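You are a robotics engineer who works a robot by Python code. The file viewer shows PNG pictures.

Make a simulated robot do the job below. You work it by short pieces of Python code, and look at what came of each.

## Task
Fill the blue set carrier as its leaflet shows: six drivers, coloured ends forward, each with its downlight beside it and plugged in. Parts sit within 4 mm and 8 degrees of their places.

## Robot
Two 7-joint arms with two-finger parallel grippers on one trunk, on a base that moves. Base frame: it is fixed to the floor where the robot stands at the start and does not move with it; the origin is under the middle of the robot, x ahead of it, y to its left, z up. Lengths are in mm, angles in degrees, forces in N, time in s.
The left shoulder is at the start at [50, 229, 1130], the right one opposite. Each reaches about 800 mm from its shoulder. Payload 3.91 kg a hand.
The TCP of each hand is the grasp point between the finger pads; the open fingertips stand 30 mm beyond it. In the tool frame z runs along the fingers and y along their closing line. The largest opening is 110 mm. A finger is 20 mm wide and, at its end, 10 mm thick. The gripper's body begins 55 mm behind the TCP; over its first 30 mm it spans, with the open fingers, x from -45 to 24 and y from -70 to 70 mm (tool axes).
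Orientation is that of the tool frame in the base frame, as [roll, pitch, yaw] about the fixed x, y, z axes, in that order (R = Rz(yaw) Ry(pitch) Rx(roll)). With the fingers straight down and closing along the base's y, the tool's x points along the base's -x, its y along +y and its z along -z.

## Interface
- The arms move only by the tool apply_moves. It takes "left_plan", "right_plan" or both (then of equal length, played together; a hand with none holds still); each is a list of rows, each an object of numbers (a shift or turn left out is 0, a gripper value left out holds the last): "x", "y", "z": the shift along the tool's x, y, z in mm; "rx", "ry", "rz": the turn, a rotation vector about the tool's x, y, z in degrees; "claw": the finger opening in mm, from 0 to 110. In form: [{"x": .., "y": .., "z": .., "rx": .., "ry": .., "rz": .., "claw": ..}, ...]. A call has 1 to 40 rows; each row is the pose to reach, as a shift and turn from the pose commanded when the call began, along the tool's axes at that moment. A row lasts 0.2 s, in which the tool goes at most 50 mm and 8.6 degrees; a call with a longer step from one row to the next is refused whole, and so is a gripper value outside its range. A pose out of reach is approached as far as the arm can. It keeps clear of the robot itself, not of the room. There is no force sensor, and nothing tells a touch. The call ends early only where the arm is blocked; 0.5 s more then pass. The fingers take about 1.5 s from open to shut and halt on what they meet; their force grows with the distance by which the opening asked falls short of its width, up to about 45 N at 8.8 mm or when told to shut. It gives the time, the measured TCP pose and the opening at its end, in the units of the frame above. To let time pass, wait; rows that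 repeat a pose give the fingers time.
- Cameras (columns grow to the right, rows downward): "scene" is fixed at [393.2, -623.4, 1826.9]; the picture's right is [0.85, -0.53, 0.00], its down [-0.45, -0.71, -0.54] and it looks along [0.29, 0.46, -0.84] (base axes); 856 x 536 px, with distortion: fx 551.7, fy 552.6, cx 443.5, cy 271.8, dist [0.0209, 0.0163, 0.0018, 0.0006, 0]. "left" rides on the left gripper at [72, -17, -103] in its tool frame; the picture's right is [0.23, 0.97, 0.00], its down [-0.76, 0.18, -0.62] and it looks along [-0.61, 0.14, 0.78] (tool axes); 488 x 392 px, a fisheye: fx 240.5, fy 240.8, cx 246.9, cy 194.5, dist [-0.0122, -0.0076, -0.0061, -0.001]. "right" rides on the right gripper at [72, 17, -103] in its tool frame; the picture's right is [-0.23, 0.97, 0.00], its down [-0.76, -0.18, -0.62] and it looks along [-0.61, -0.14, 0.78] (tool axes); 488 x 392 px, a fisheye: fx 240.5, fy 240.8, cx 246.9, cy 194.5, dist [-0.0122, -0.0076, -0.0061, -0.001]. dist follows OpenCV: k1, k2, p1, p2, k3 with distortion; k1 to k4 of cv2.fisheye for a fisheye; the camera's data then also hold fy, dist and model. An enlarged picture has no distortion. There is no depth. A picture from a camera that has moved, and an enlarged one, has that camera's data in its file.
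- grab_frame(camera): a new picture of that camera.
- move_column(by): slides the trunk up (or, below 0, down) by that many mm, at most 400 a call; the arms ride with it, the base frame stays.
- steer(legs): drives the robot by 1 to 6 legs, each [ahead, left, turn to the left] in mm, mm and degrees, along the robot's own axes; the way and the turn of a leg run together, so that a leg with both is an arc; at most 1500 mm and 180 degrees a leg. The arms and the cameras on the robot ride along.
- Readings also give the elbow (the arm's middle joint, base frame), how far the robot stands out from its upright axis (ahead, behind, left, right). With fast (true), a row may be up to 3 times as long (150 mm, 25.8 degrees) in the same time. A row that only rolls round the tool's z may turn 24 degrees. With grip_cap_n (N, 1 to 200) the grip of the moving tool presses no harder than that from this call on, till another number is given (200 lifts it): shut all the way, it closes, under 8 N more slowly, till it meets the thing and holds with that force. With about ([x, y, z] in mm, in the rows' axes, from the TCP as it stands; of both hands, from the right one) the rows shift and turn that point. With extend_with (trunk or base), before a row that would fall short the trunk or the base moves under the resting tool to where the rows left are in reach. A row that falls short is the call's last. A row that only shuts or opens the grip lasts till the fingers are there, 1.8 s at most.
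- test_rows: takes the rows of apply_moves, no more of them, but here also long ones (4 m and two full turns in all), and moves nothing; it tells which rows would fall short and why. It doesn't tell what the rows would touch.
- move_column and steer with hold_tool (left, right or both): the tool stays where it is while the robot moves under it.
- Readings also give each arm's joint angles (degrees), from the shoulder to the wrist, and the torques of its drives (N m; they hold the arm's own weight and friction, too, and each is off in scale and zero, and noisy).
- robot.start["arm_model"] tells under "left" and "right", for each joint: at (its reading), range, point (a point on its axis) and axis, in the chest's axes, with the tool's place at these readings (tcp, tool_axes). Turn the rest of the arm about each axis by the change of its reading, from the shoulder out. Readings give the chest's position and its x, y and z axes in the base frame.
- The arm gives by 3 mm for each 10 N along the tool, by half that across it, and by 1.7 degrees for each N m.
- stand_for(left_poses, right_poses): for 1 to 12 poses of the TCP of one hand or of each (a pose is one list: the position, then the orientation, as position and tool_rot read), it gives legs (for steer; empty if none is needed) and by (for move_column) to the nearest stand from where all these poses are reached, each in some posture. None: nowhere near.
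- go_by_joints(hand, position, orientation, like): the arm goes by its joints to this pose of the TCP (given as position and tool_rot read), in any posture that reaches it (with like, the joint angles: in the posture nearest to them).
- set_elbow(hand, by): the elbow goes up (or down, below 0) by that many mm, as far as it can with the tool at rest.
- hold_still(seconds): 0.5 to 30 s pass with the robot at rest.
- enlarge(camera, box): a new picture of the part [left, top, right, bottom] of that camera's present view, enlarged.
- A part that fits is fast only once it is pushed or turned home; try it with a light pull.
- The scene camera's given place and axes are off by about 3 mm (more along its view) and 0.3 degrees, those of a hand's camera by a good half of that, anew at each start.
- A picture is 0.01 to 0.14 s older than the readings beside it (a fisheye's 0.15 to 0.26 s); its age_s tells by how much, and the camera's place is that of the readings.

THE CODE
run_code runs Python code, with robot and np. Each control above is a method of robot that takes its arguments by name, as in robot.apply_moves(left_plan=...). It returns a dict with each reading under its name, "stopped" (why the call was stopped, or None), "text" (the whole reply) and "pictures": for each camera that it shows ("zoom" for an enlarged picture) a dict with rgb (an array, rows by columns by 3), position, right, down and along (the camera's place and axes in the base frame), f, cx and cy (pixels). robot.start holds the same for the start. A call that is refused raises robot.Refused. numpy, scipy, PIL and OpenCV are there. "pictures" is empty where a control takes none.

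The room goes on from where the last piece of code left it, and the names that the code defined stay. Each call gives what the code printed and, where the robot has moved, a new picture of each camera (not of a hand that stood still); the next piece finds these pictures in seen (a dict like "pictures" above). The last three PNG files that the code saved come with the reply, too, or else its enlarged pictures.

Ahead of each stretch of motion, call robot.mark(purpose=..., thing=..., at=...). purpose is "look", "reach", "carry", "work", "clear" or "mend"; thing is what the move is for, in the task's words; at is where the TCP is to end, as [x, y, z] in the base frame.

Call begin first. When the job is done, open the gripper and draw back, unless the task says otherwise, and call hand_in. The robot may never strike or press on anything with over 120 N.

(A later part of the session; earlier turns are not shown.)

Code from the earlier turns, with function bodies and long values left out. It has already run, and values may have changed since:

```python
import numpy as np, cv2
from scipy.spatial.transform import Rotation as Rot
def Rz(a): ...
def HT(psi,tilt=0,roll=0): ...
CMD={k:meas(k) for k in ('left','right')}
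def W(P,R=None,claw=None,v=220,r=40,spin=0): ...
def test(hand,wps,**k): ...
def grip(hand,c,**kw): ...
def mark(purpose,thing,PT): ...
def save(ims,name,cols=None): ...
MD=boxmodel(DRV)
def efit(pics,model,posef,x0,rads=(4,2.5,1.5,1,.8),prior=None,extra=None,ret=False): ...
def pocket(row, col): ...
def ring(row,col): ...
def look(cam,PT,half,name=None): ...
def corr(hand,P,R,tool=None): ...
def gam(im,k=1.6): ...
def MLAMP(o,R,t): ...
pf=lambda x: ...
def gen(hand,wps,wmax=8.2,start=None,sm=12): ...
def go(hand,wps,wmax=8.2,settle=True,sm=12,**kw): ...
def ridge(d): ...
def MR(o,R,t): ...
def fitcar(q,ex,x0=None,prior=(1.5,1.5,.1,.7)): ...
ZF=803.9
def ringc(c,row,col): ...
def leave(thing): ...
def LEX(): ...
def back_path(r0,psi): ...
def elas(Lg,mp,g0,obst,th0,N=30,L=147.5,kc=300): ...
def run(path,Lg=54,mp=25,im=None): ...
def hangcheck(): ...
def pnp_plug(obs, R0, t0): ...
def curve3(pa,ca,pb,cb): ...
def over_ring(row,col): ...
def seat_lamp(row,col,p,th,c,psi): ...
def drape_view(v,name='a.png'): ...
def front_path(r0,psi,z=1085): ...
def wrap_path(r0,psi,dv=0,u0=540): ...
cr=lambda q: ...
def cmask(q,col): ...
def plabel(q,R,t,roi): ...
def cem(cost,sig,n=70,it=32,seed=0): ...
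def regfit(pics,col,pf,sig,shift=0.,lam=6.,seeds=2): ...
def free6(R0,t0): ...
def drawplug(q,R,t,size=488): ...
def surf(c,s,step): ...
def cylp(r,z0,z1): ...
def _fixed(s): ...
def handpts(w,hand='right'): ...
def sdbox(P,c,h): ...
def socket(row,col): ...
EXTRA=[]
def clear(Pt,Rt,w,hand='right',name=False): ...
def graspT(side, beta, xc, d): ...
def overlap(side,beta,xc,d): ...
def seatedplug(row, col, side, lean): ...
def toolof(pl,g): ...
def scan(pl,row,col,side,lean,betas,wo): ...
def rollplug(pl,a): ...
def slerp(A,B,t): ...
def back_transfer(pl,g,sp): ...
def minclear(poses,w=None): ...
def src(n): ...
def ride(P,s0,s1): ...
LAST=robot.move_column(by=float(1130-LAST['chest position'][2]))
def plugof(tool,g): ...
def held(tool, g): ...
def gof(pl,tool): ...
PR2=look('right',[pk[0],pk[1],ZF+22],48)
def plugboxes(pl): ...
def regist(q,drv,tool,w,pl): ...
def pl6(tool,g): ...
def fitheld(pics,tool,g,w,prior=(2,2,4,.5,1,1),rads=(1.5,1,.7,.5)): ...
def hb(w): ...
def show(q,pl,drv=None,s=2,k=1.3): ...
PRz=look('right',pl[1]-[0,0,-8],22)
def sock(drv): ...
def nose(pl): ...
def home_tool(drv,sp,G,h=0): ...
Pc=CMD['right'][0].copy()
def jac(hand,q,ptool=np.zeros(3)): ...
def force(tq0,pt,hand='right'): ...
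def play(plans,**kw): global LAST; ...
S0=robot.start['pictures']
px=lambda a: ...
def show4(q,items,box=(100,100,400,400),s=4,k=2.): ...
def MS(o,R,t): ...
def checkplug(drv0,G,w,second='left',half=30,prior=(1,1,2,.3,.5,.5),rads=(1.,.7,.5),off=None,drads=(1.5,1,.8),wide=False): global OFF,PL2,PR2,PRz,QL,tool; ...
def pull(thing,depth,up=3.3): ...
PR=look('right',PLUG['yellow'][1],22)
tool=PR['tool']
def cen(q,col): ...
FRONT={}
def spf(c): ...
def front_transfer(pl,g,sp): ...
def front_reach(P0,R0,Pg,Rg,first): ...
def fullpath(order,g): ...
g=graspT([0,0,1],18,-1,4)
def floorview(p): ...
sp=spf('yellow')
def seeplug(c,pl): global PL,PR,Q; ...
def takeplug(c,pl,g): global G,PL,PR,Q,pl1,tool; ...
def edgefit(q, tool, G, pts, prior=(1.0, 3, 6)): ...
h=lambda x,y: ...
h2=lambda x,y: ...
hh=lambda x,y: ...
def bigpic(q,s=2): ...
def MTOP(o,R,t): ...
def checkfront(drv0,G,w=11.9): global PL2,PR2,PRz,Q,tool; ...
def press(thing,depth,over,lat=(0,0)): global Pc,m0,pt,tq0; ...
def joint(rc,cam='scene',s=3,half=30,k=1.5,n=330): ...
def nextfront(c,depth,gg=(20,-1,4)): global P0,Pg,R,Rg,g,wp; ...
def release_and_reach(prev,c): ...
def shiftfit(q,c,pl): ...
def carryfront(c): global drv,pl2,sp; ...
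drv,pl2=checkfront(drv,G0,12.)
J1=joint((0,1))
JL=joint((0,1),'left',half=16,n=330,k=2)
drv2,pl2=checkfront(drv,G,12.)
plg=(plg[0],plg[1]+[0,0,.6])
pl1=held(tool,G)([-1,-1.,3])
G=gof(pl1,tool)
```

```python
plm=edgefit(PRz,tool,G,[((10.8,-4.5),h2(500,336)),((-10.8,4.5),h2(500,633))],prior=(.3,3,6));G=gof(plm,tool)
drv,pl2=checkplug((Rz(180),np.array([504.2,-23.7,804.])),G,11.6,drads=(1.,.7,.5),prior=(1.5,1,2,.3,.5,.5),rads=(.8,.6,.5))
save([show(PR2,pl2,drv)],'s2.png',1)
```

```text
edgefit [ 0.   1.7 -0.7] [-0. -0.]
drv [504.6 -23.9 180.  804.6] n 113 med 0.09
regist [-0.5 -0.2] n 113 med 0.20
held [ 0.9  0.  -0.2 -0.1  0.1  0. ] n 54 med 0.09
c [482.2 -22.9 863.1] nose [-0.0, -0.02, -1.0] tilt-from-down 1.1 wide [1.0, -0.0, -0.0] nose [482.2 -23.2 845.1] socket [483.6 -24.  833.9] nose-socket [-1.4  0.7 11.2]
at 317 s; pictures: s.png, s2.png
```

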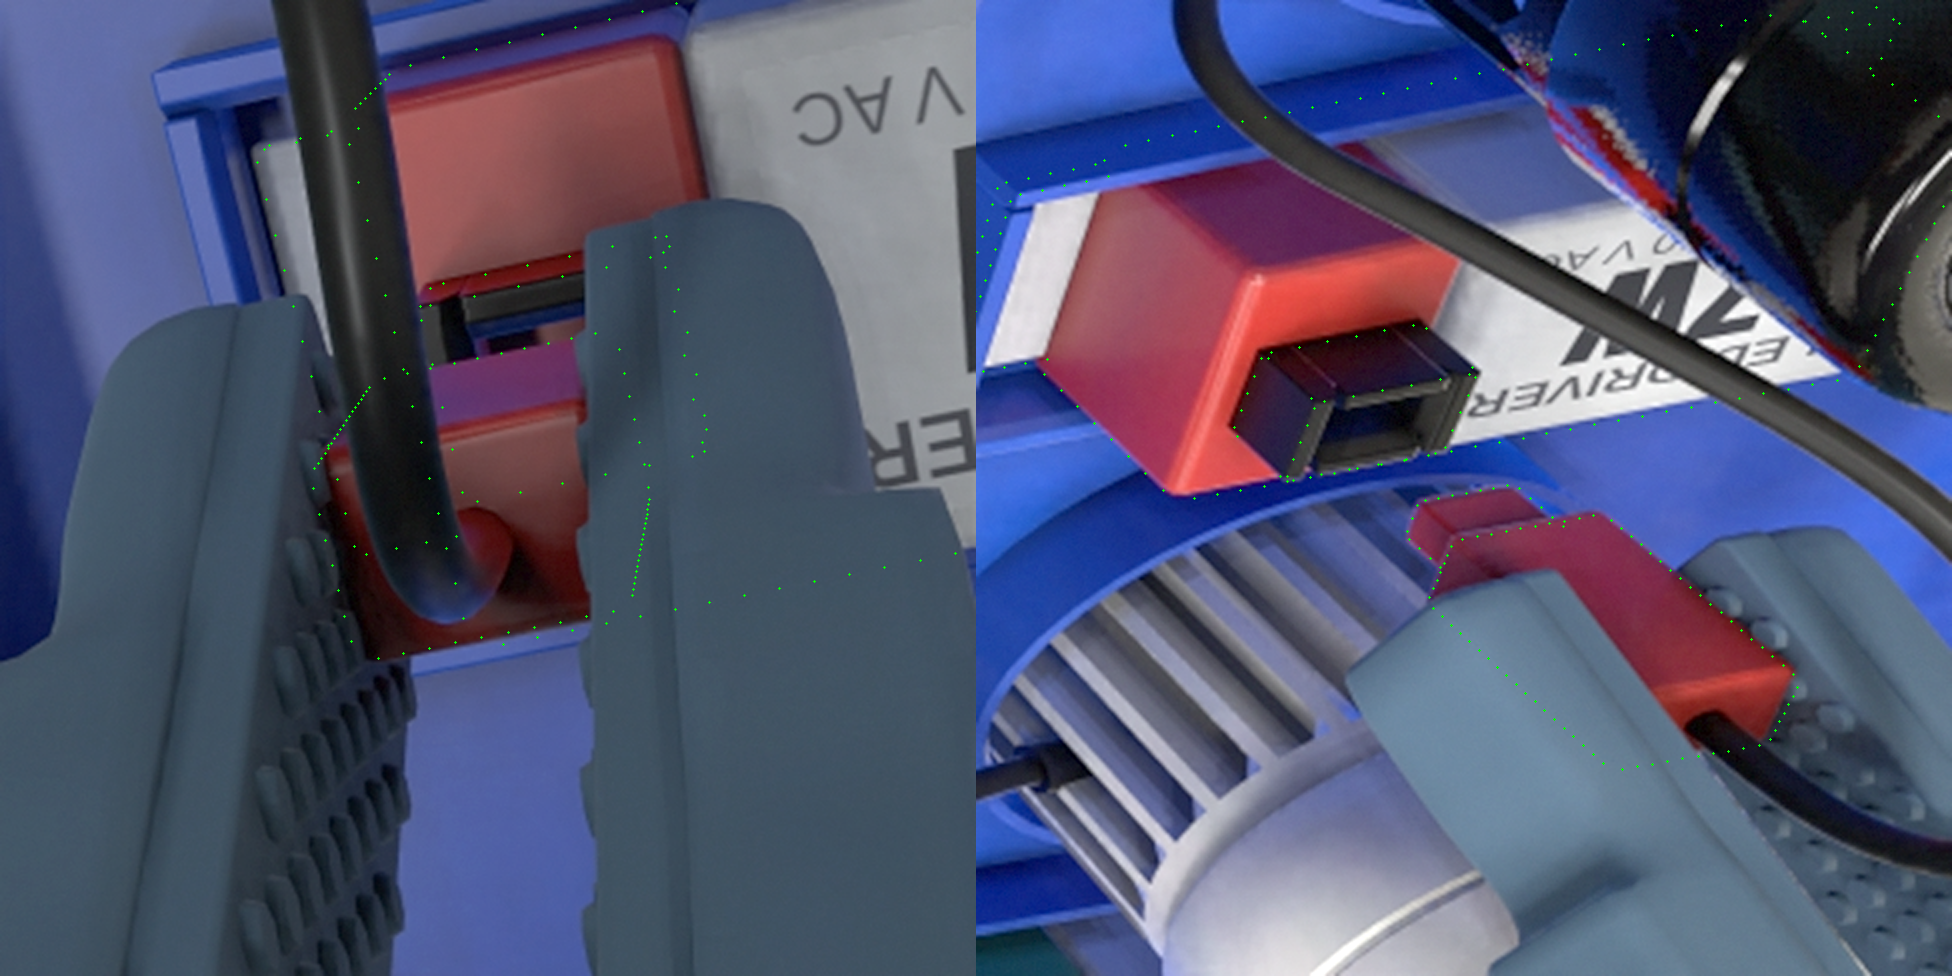

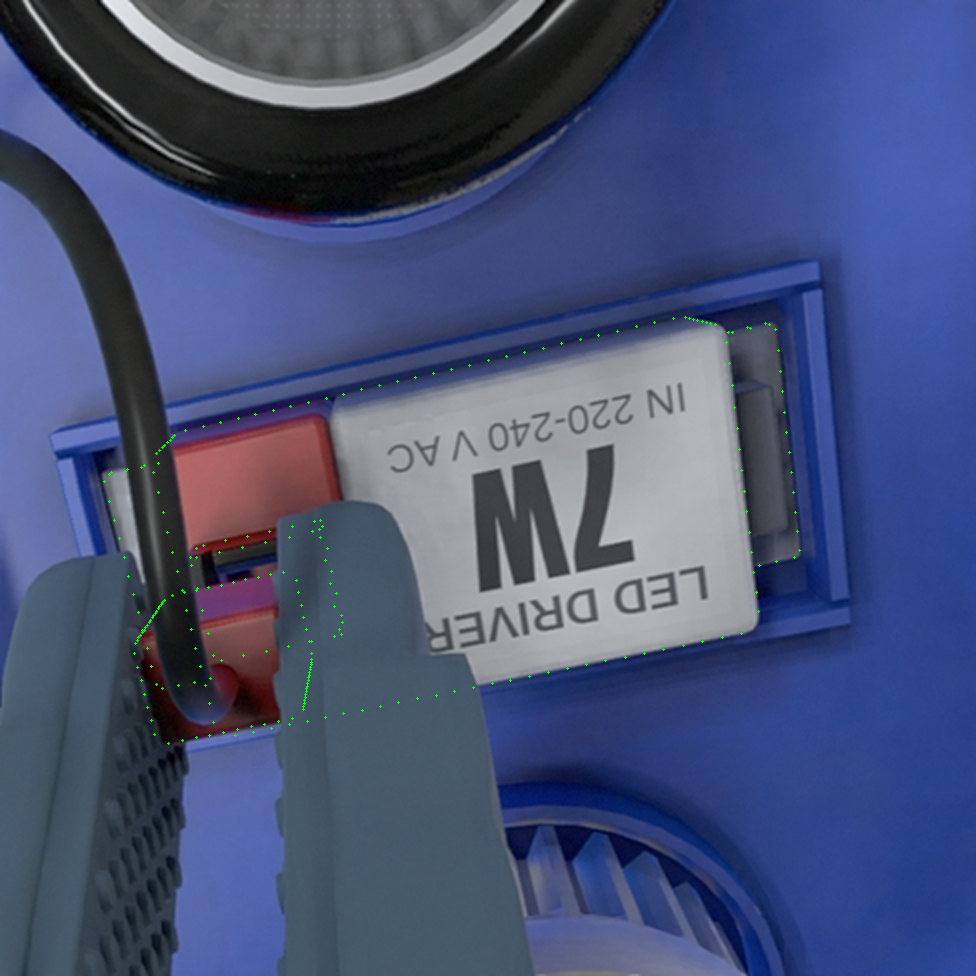

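```python
G=gof((pl2[0],pl2[1]+[.3,0,0]),tool)
P,R=corr('right',*home_tool(drv,sp,G,8.7),tool);print(P-CMD['right'][0])
go('right',[W(P,R,v=40)])
drv,pl2=checkplug(drv,G,11.6,drads=(1.2,.8,.6),off=OFF,rads=(.7,.5))
```

```text
[ 1.  -1.5 -9.6]
right t 318.1 at [483.4 -31.8 877.9] err [-0.4  1.4 -0.1] [-0.06, 0.12, 0.3] w 11.6 q [ 84.  22. -95.  83. -90.  65. -15.] chest z 1131.3
drv [ 505.2  -24.4 -179.9  803.5] n 103 med 0.11
regist [-0.6 -0.2] n 91 med 0.20
held [-0.4 -0.   0.3 -0.5 -0.1  0. ] n 44 med 0.10
c [483.6 -23.  853.4] nose [-0.0, 0.01, -1.0] tilt-from-down 0.3 wide [1.0, 0.01, -0.0] nose [483.6 -22.9 835.4] socket [484.2 -24.4 832.8] nose-socket [-0.6  1.6  2.6]
at 318 s; pictures: scene, right, s.png
```

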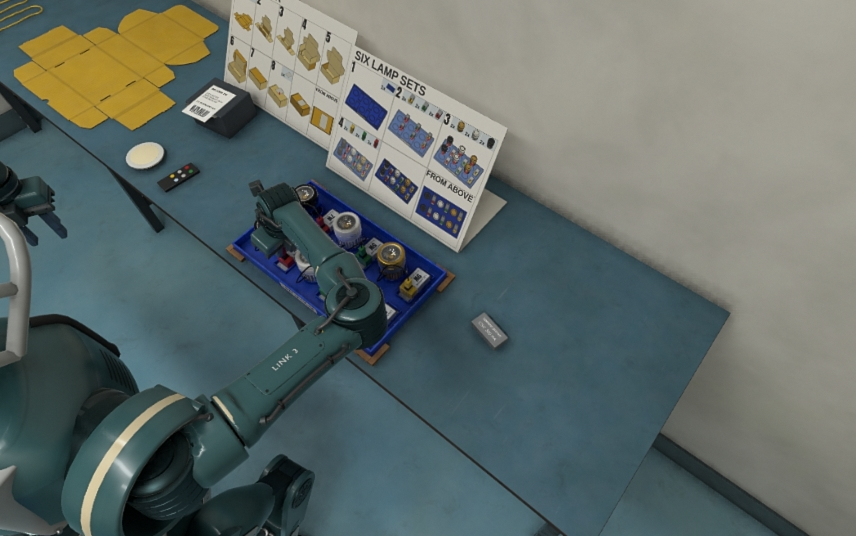

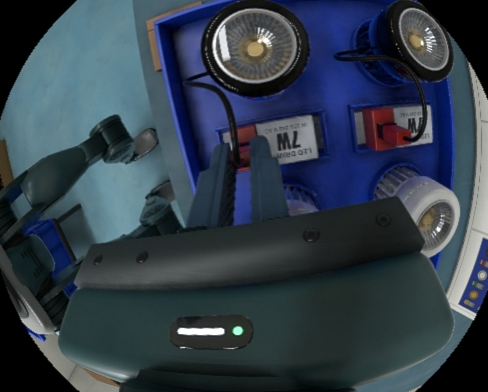

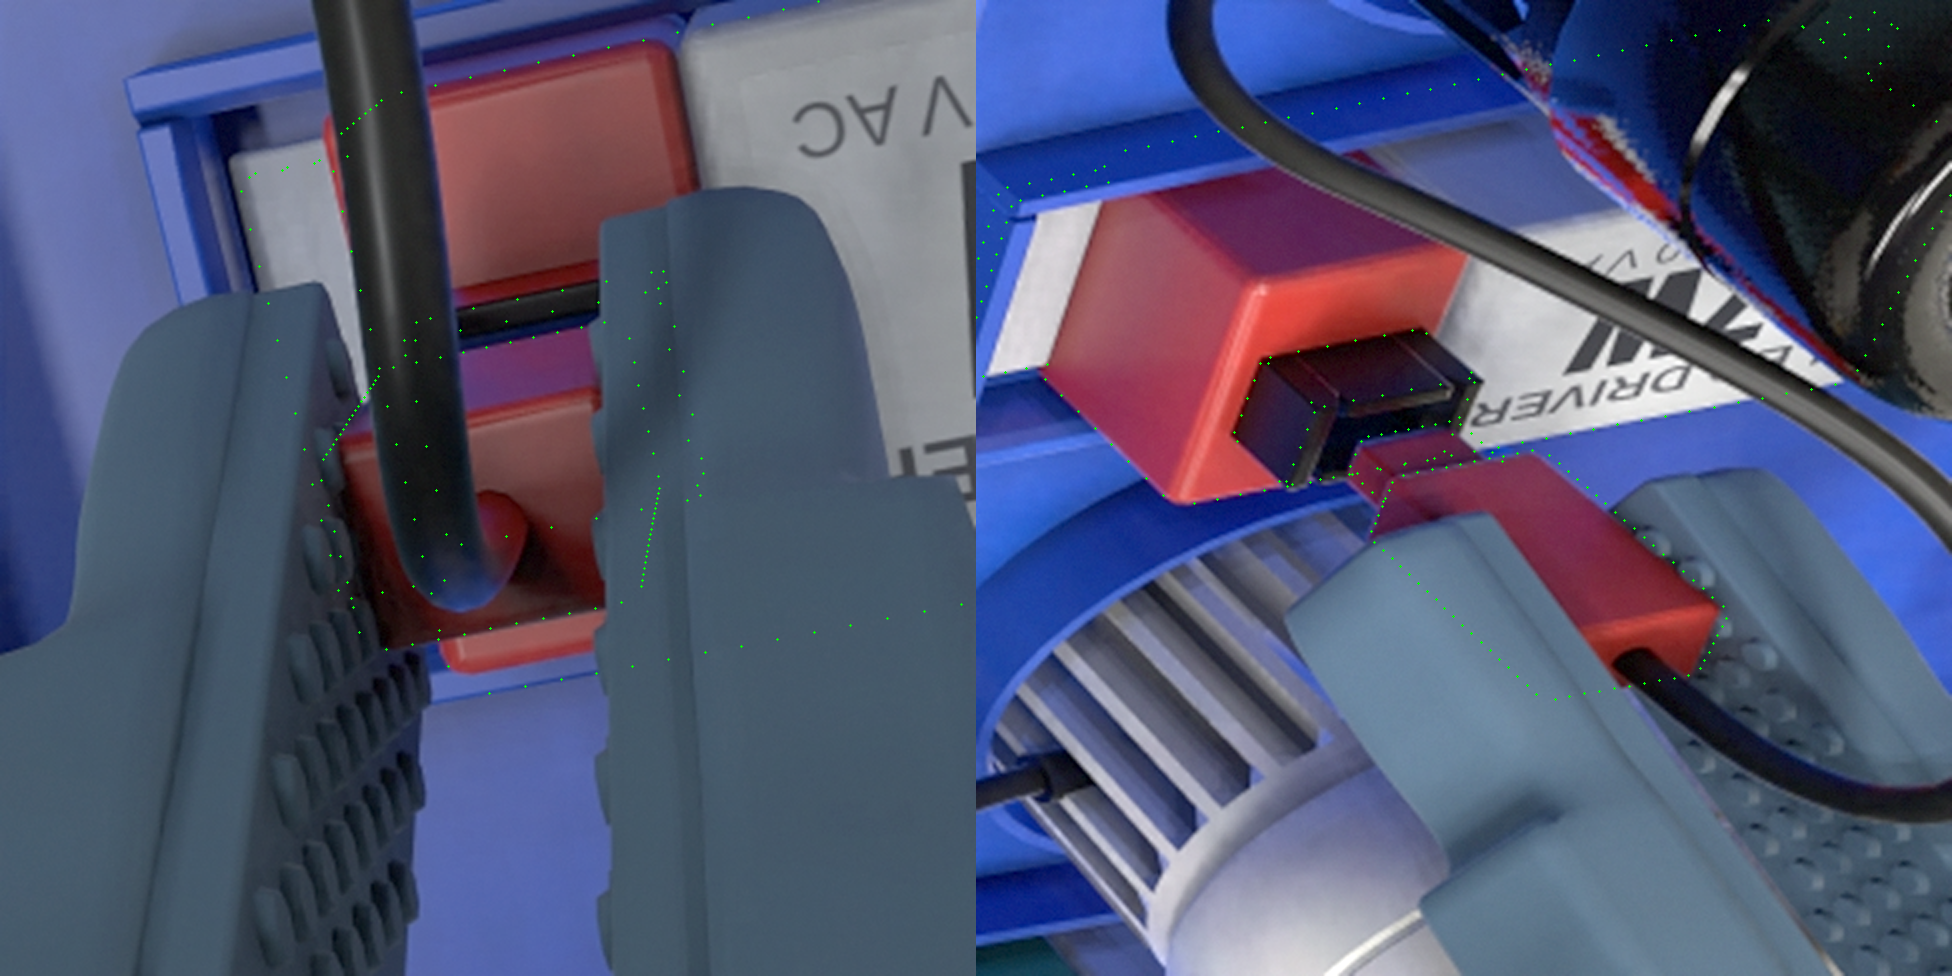

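```python
drv,pl2=checkplug((Rz(180),np.array([504.9,-23.2,804.2])),G,11.6,drads=(.6,.5),off=OFF,rads=(.6,.5))
```

```text
drv [505.2 -23.2 180.1 803.6] n 118 med 0.08
regist [-1.   0.5] n 91 med 0.20
held [ 0.3 -0.1 -0.2 -0.3  0.1  0. ] n 57 med 0.09
c [483.8 -23.  852.7] nose [-0.0, -0.0, -1.0] tilt-from-down 0.3 wide [1.0, 0.01, -0.0] nose [483.8 -23.1 834.7] socket [484.2 -23.2 832.9] nose-socket [-0.5  0.2  1.8]
at 318 s; pictures: s.png
```

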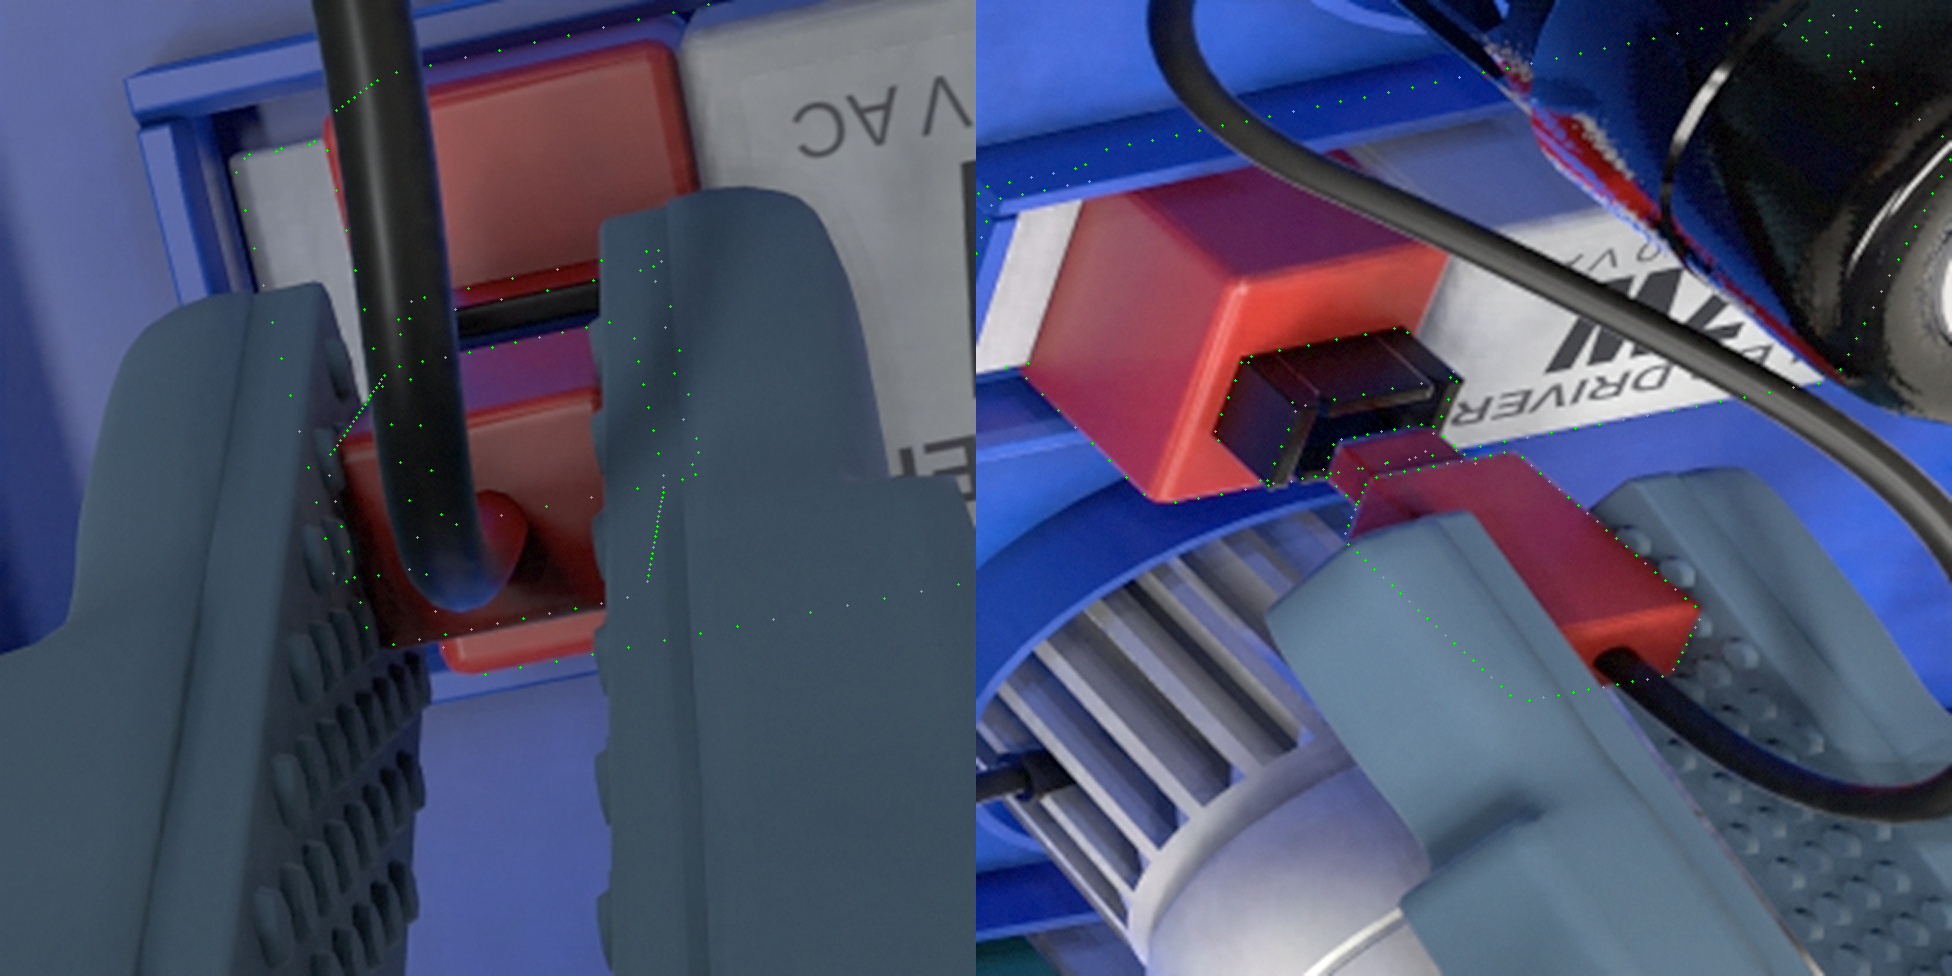

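```python
G=gof(pl2,tool)
press('red plug into the front red driver',8.7,14,(.1,-.3))
J1=joint((0,0));JL=joint((0,0),'left',half=16,n=330,k=2)
save([J1,JL],'s2.png',2)
```

```text
right t 320.0 at [484.8 -32.8 868.9] err [ 0.9  0.7 13.6] [0.45, -0.26, 0.17] w 11.6 q [ 83.  22. -95.  82. -90.  63. -16.] chest z 1131.4
moved [ 1.4 -1.  -9. ]
F [-2.6 -3.8 21.2] resid 0.74
at 320 s; pictures: scene, right, s2.png
```

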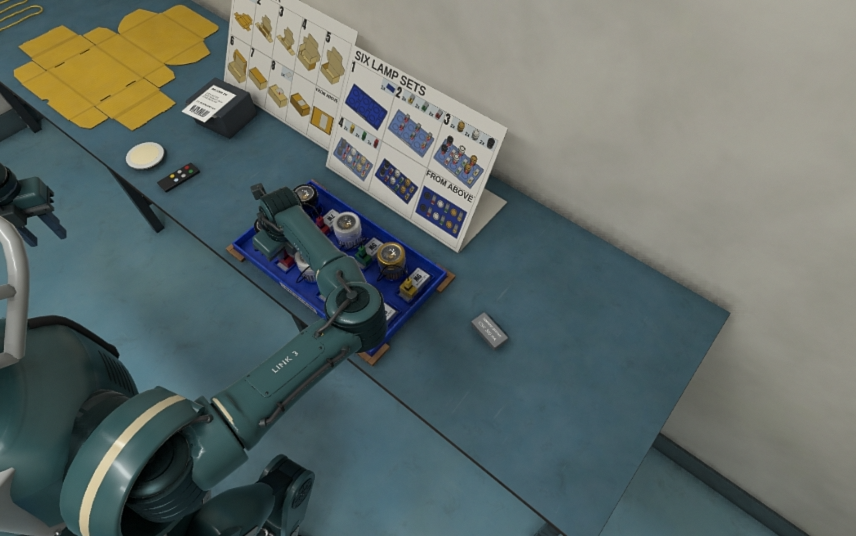

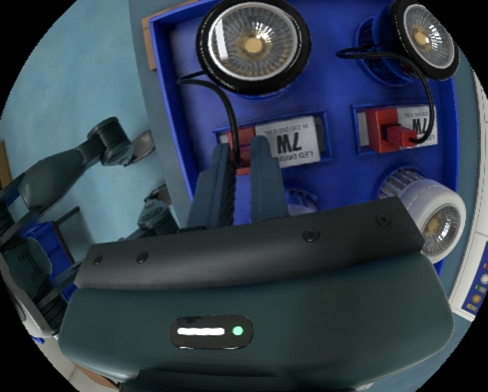

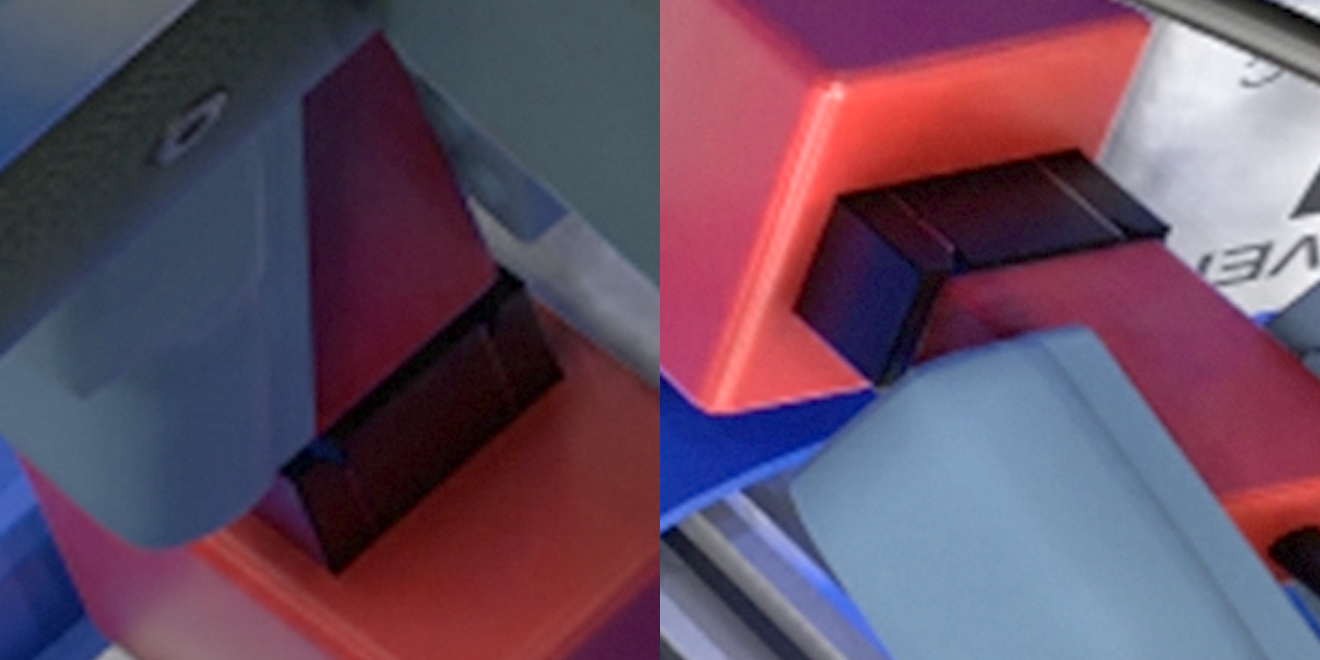

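```python
pull('red plug',8.6,3.6)
save([J1,joint((0,0)),JL,joint((0,0),'left',half=16,n=330,k=2)],'s2.png',2)
R=CMD['right'][1];P0=Pc-[0,0,8.6]
start=[W(P0,R,0,v=25),W(P0,R,21)]
Rf=HT(-100)
wp=[W(P0+[0,-10,32],None,24,v=120),W(P0+[-12,-14,85],slerp(R,Rf,.3),36),W([380,-230,985],slerp(R,Rf,.8),50),W([340,-440,985],Rf,60)]
ps=gen('right',start+wp);print([(float(a),b) for a,b in [clear(p,r_,max(c_,11.6),name=True) for p,r_,c_ in ps]]);test('right',start+wp)
```

```text
right t 321.3 at [484.3 -32.5 872. ] err [ 0.4  1.  -1. ] [-0.15, 0.02, 0.17] w 11.6 q [ 84.  22. -95.  82. -90.  64. -15.] chest z 1131.1
moved [ 0.9 -0.7 -5.9]
F [-0.4 -1.5 -0.4] resid 0.34
[(6.9, 'sock00'), (5.2, 'sock00'), (9.9, 'sock00'), (17.5, 'lamp01'), (27.9, 'lamp01'), (45.3, 'x1'), (45.5, 'x1'), (52.5, 'x1'), (67.0, 'x1'), (69.2, 'x0'), (76.6, 'x0'), (80.7, 'x0'), (100.4, 'x0'), (132.1, 'x0'), (155.7, 'table'), (156.1, 'table')]
16 rows: every row is in reach
at 321 s; pictures: scene, s2.png
```

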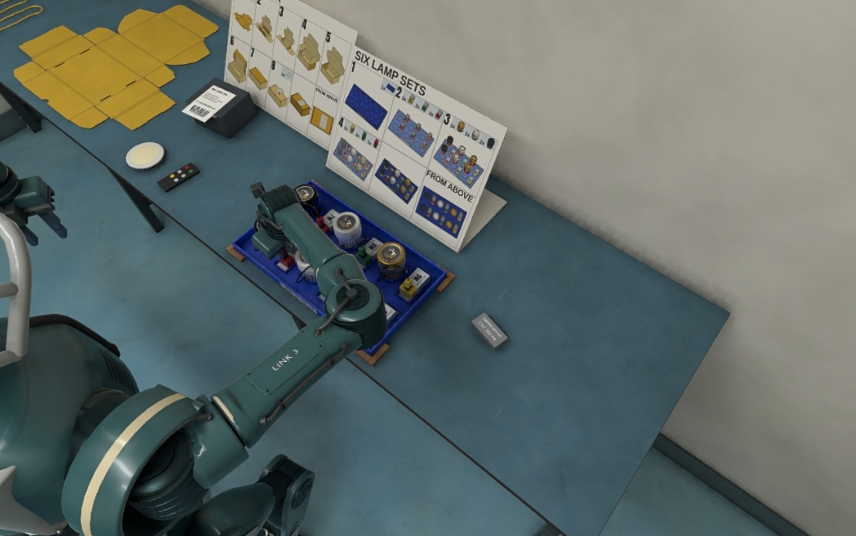

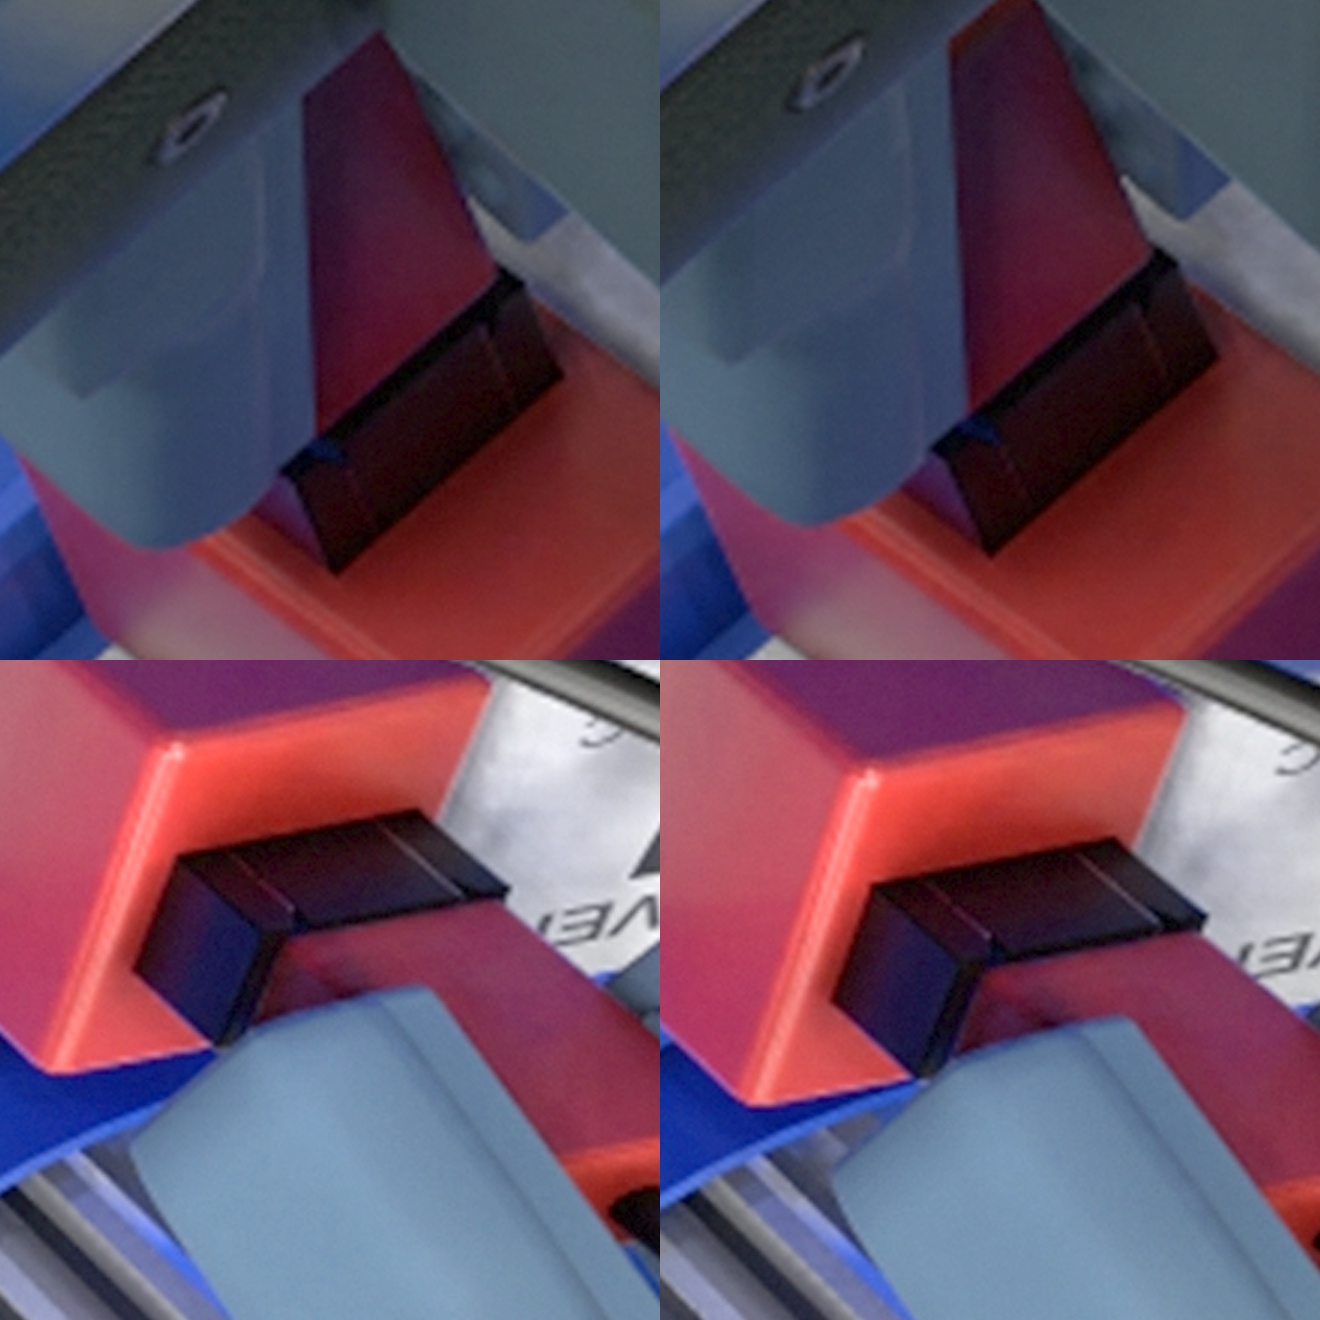

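```python
wp=[W(P0+[0,-10,32],None,24,v=120),W(P0+[-8,-16,85],slerp(R,Rf,.3),36),W([430,-250,980],slerp(R,Rf,.8),50),W([390,-550,985],Rf,60)]
tx=test('right',start+wp);assert 'every row' in tx
mark('work','red plug: set the driver back after the pull',P0)
go('right',[W(P0,R,0,v=25)],settle=False,sm=0)
mark('clear','red plug and carrier',wp[-1]['P']);grip('right',21)
go('right',wp)
Z=look('scene',[555,-120,835],175);save([gam(Z['rgb'],1.3)],'s.png',1)
save([joint((i,j),n=300) for i in (1,0) for j in (0,1,2)],'s2.png',3)
```

```text
18 rows: every row is in reach
right t 321.9 at [483.8 -32.2 869.1] err [-0.1  1.4 -0.3] [-0.15, 0.02, 0.17] w 11.6 q [ 84.  22. -95.  82. -90.  64. -16.] chest z 1131.2
right t 322.6 at [484.3 -33.3 868.3] err [ 0.4  0.3 -1.1] [-0.15, 0.02, 0.17] w 20.9 q [ 83.  22. -95.  82. -90.  64. -16.] chest z 1131.1
right t 326.4 at [ 390.9 -549.   986. ] err [0.9 1.  1. ] [-0.0, -0.0, 0.1] w 60.0 q [102. 103. -91. 115. -88. 101. -53.] chest z 1128.2
at 326 s; pictures: scene, right, s.png, s2.png
```

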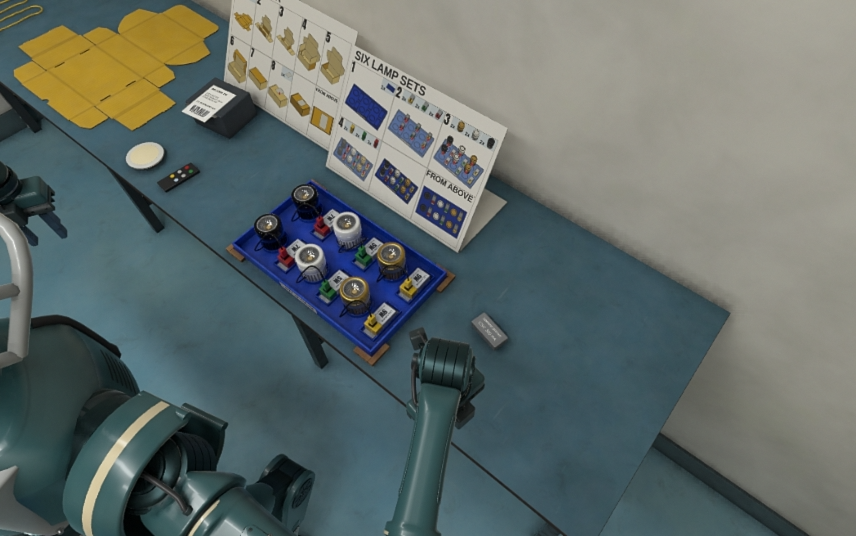

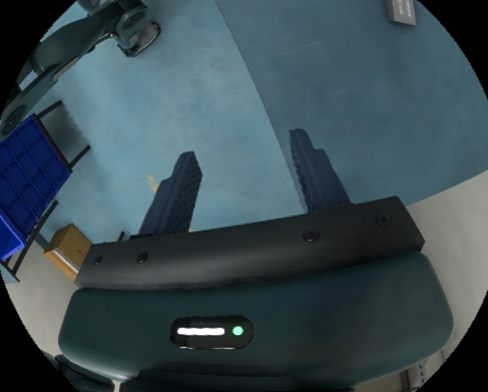

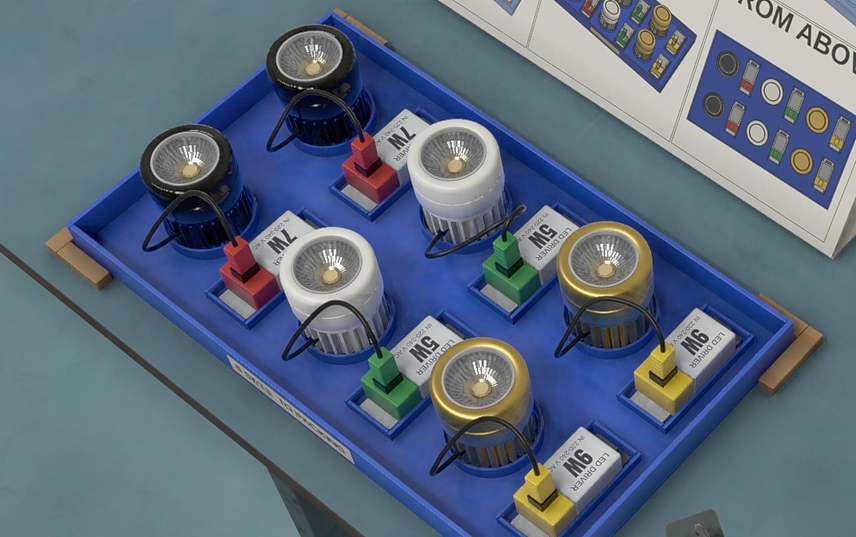

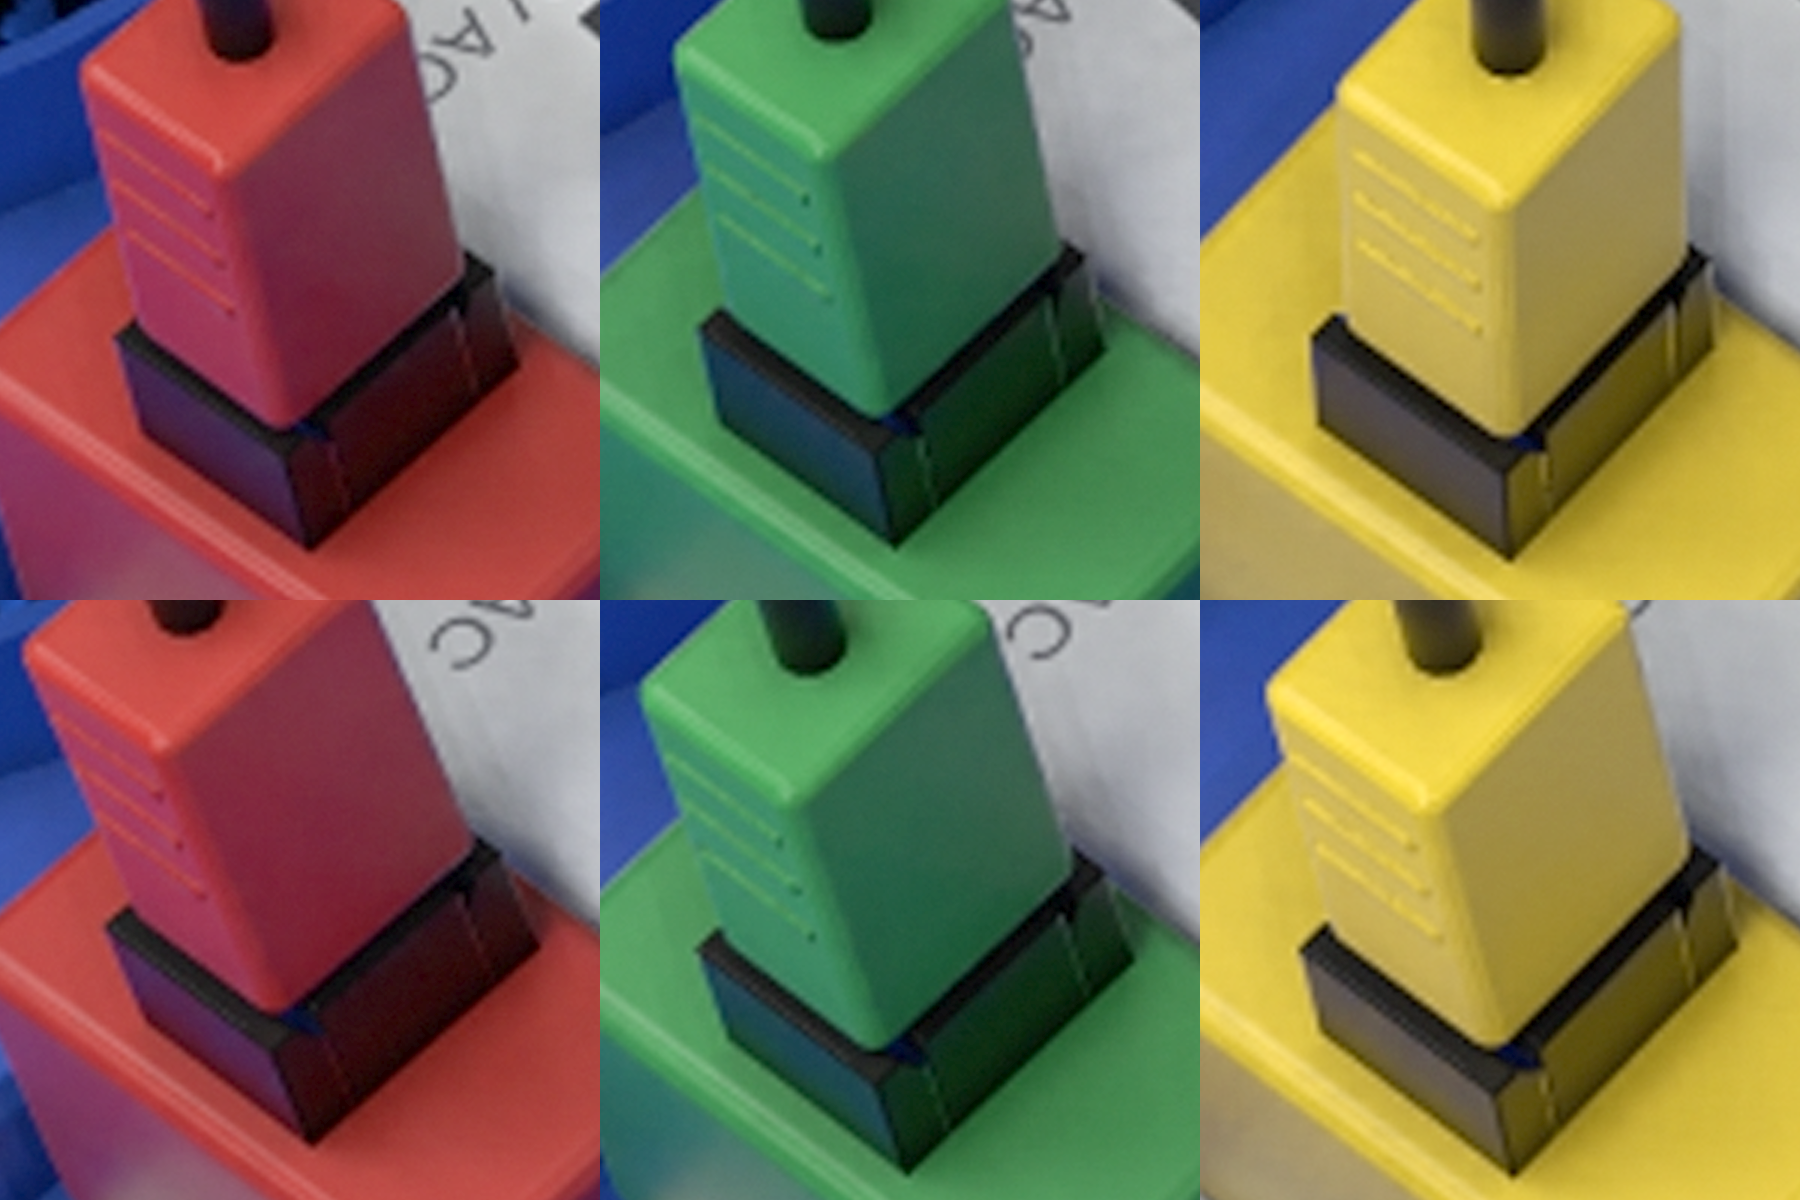

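```python
ims=[]
for i in (1,0):
    for j in range(3):
        pk=pocket(i,j);q=look('scene',[pk[0],pk[1],ZF+14],40)
        ex=[plugboxes((seatedplug(i,j,[0,0,1],[0,-1,0])))]
        x,info=efit([q],MD,lambda x:(Rz(x[2]),np.array([x[0],x[1],x[3]])),[pk[0],pk[1],180,ZF],rads=(1.5,1,.7,.5),prior=[9,9,9,.05],extra=ex)
        print('driver',i,j,(x-[pk[0],pk[1],180,ZF]).round(1),info)
        ims.append(cv2.resize(show(q,seatedplug(i,j,[0,0,1],[0,-1,0]),(Rz(x[2]),np.array([x[0],x[1],x[3]])),s=1),None,fx=.7,fy=.7,interpolation=cv2.INTER_AREA))
        c=ring(i,j);q=look('scene',[c[0],c[1],ZF+40],48)
        x,info=efit([q],MLAMP,lambda x:(Rot.from_rotvec(np.radians([x[2],x[3],0])).as_matrix(),np.array([x[0],x[1],ZF])),[c[0],c[1],0,0],rads=(2,1.2,.8,.5),prior=[9,9,9,9])
        print('  lamp',i,j,(x-[c[0],c[1],0,0]).round(1),info)
save(ims,'s.png',3)
Z=look('scene',[790,-100,900],150)
now=robot.grab_frame(camera='scene')['pictures']['scene']['rgb']
save([S0['scene']['rgb'],now],'s2.png',1);save([gam(Z['rgb'],1.2)],'s3.png',1)
```

```text
driver 1 0 [-0.3  0.5  0.2  0. ] n 116 med 0.16
  lamp 1 0 [ 0.   0.3 -0.2 -0.5] n 128 med 0.05
driver 1 1 [-0.1  0.4 -0.2  0. ] n 133 med 0.11
  lamp 1 1 [ 2.1  0.7  1.7 -1.7] n 128 med 0.11
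driver 1 2 [ 0.2  0.4  0.3 -0. ] n 127 med 0.18
  lamp 1 2 [ 1.1  0.5  1.4 -1. ] n 129 med 0.10
driver 0 0 [0.2 0.1 0.  0. ] n 123 med 0.10
  lamp 0 0 [ 0.5 -0.1  0.1 -0.4] n 128 med 0.04
driver 0 1 [-0.5 -0.5 -0.1 -0. ] n 130 med 0.08
  lamp 0 1 [ 1.2  0.9  1.7 -1.5] n 126 med 0.11
driver 0 2 [-0.2 -0.8 -0.2  0. ] n 152 med 0.14
  lamp 0 2 [-0.3  1.7  1.8 -0.5] n 128 med 0.07
at 326 s; pictures: s.png, s2.png, s3.png
```

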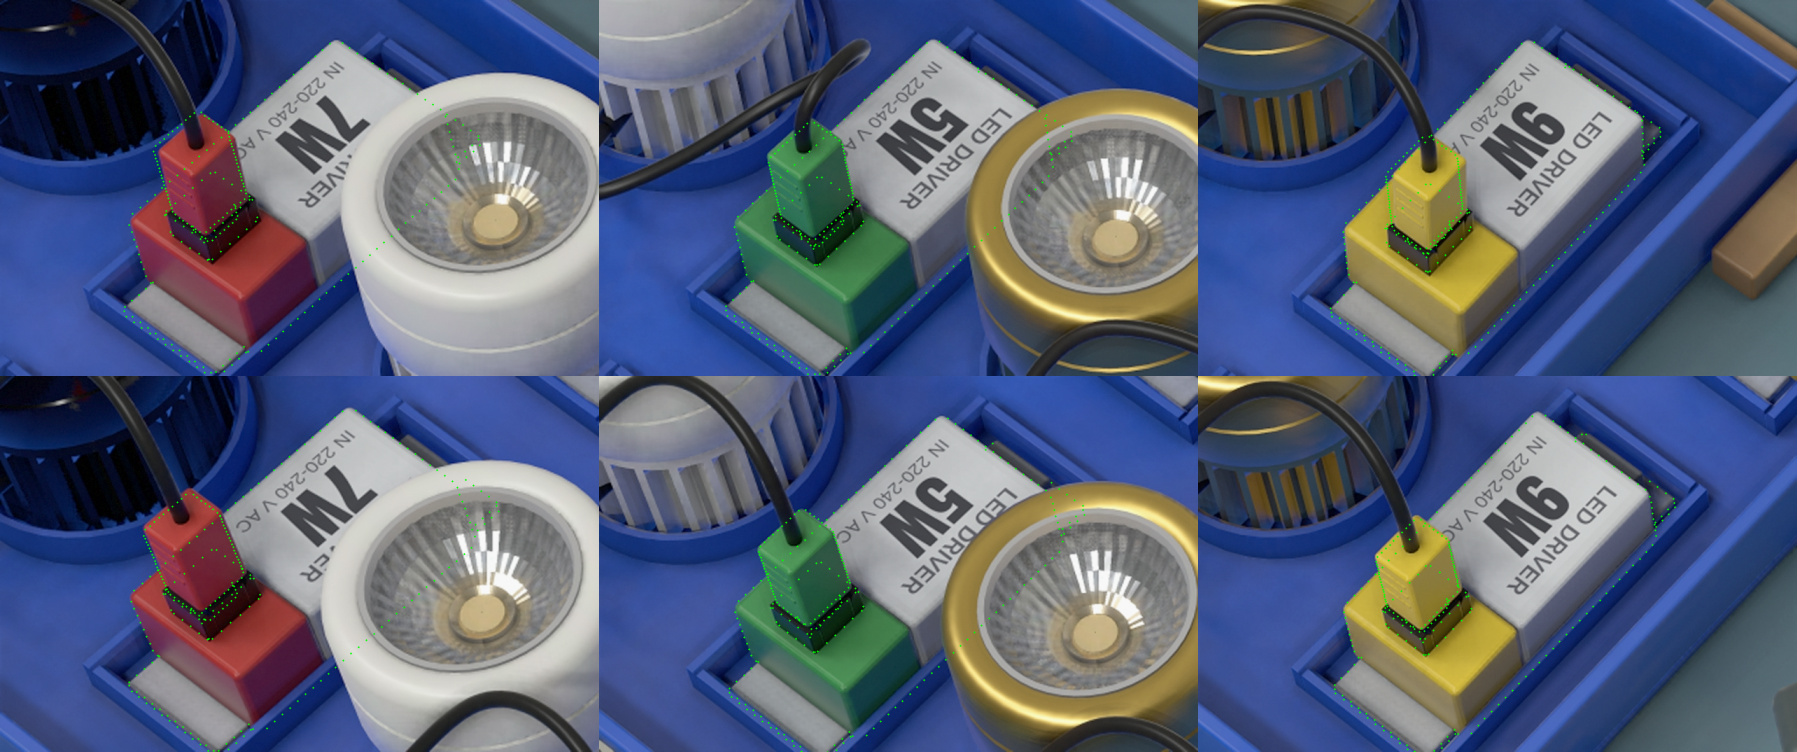

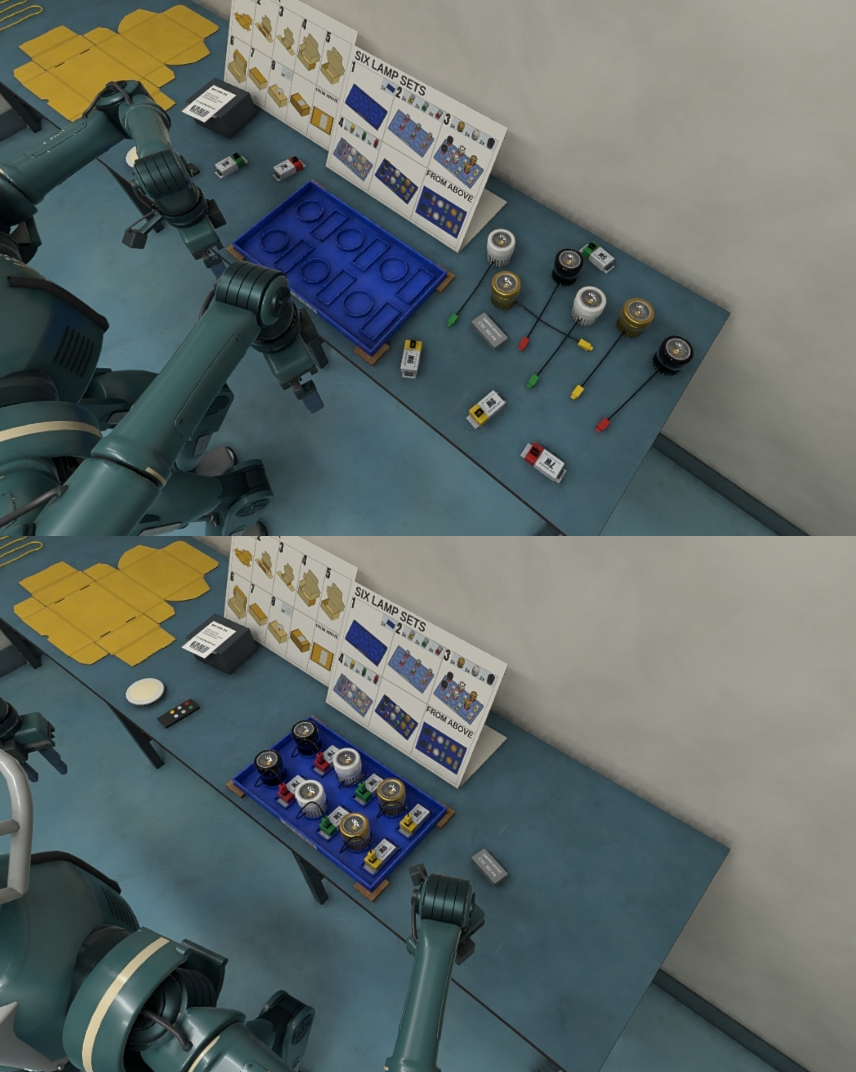

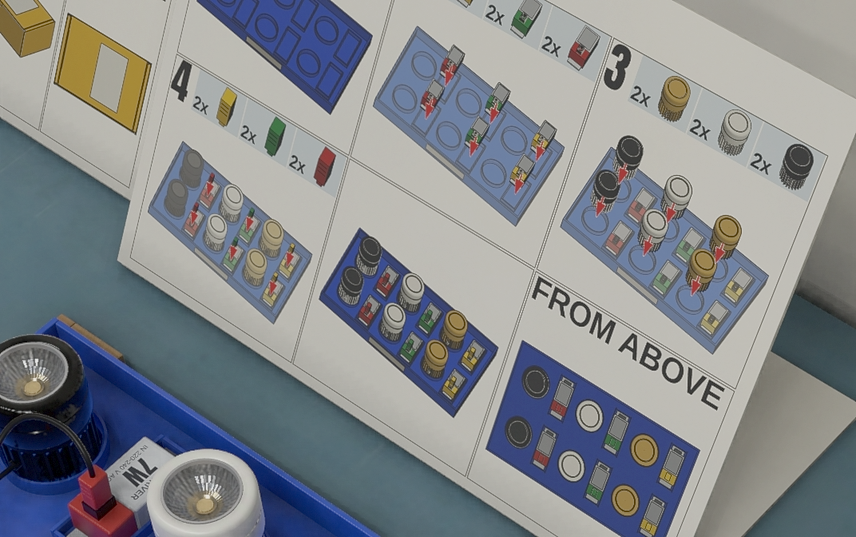

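Request:
hand_in()

```text
Handed in.
```

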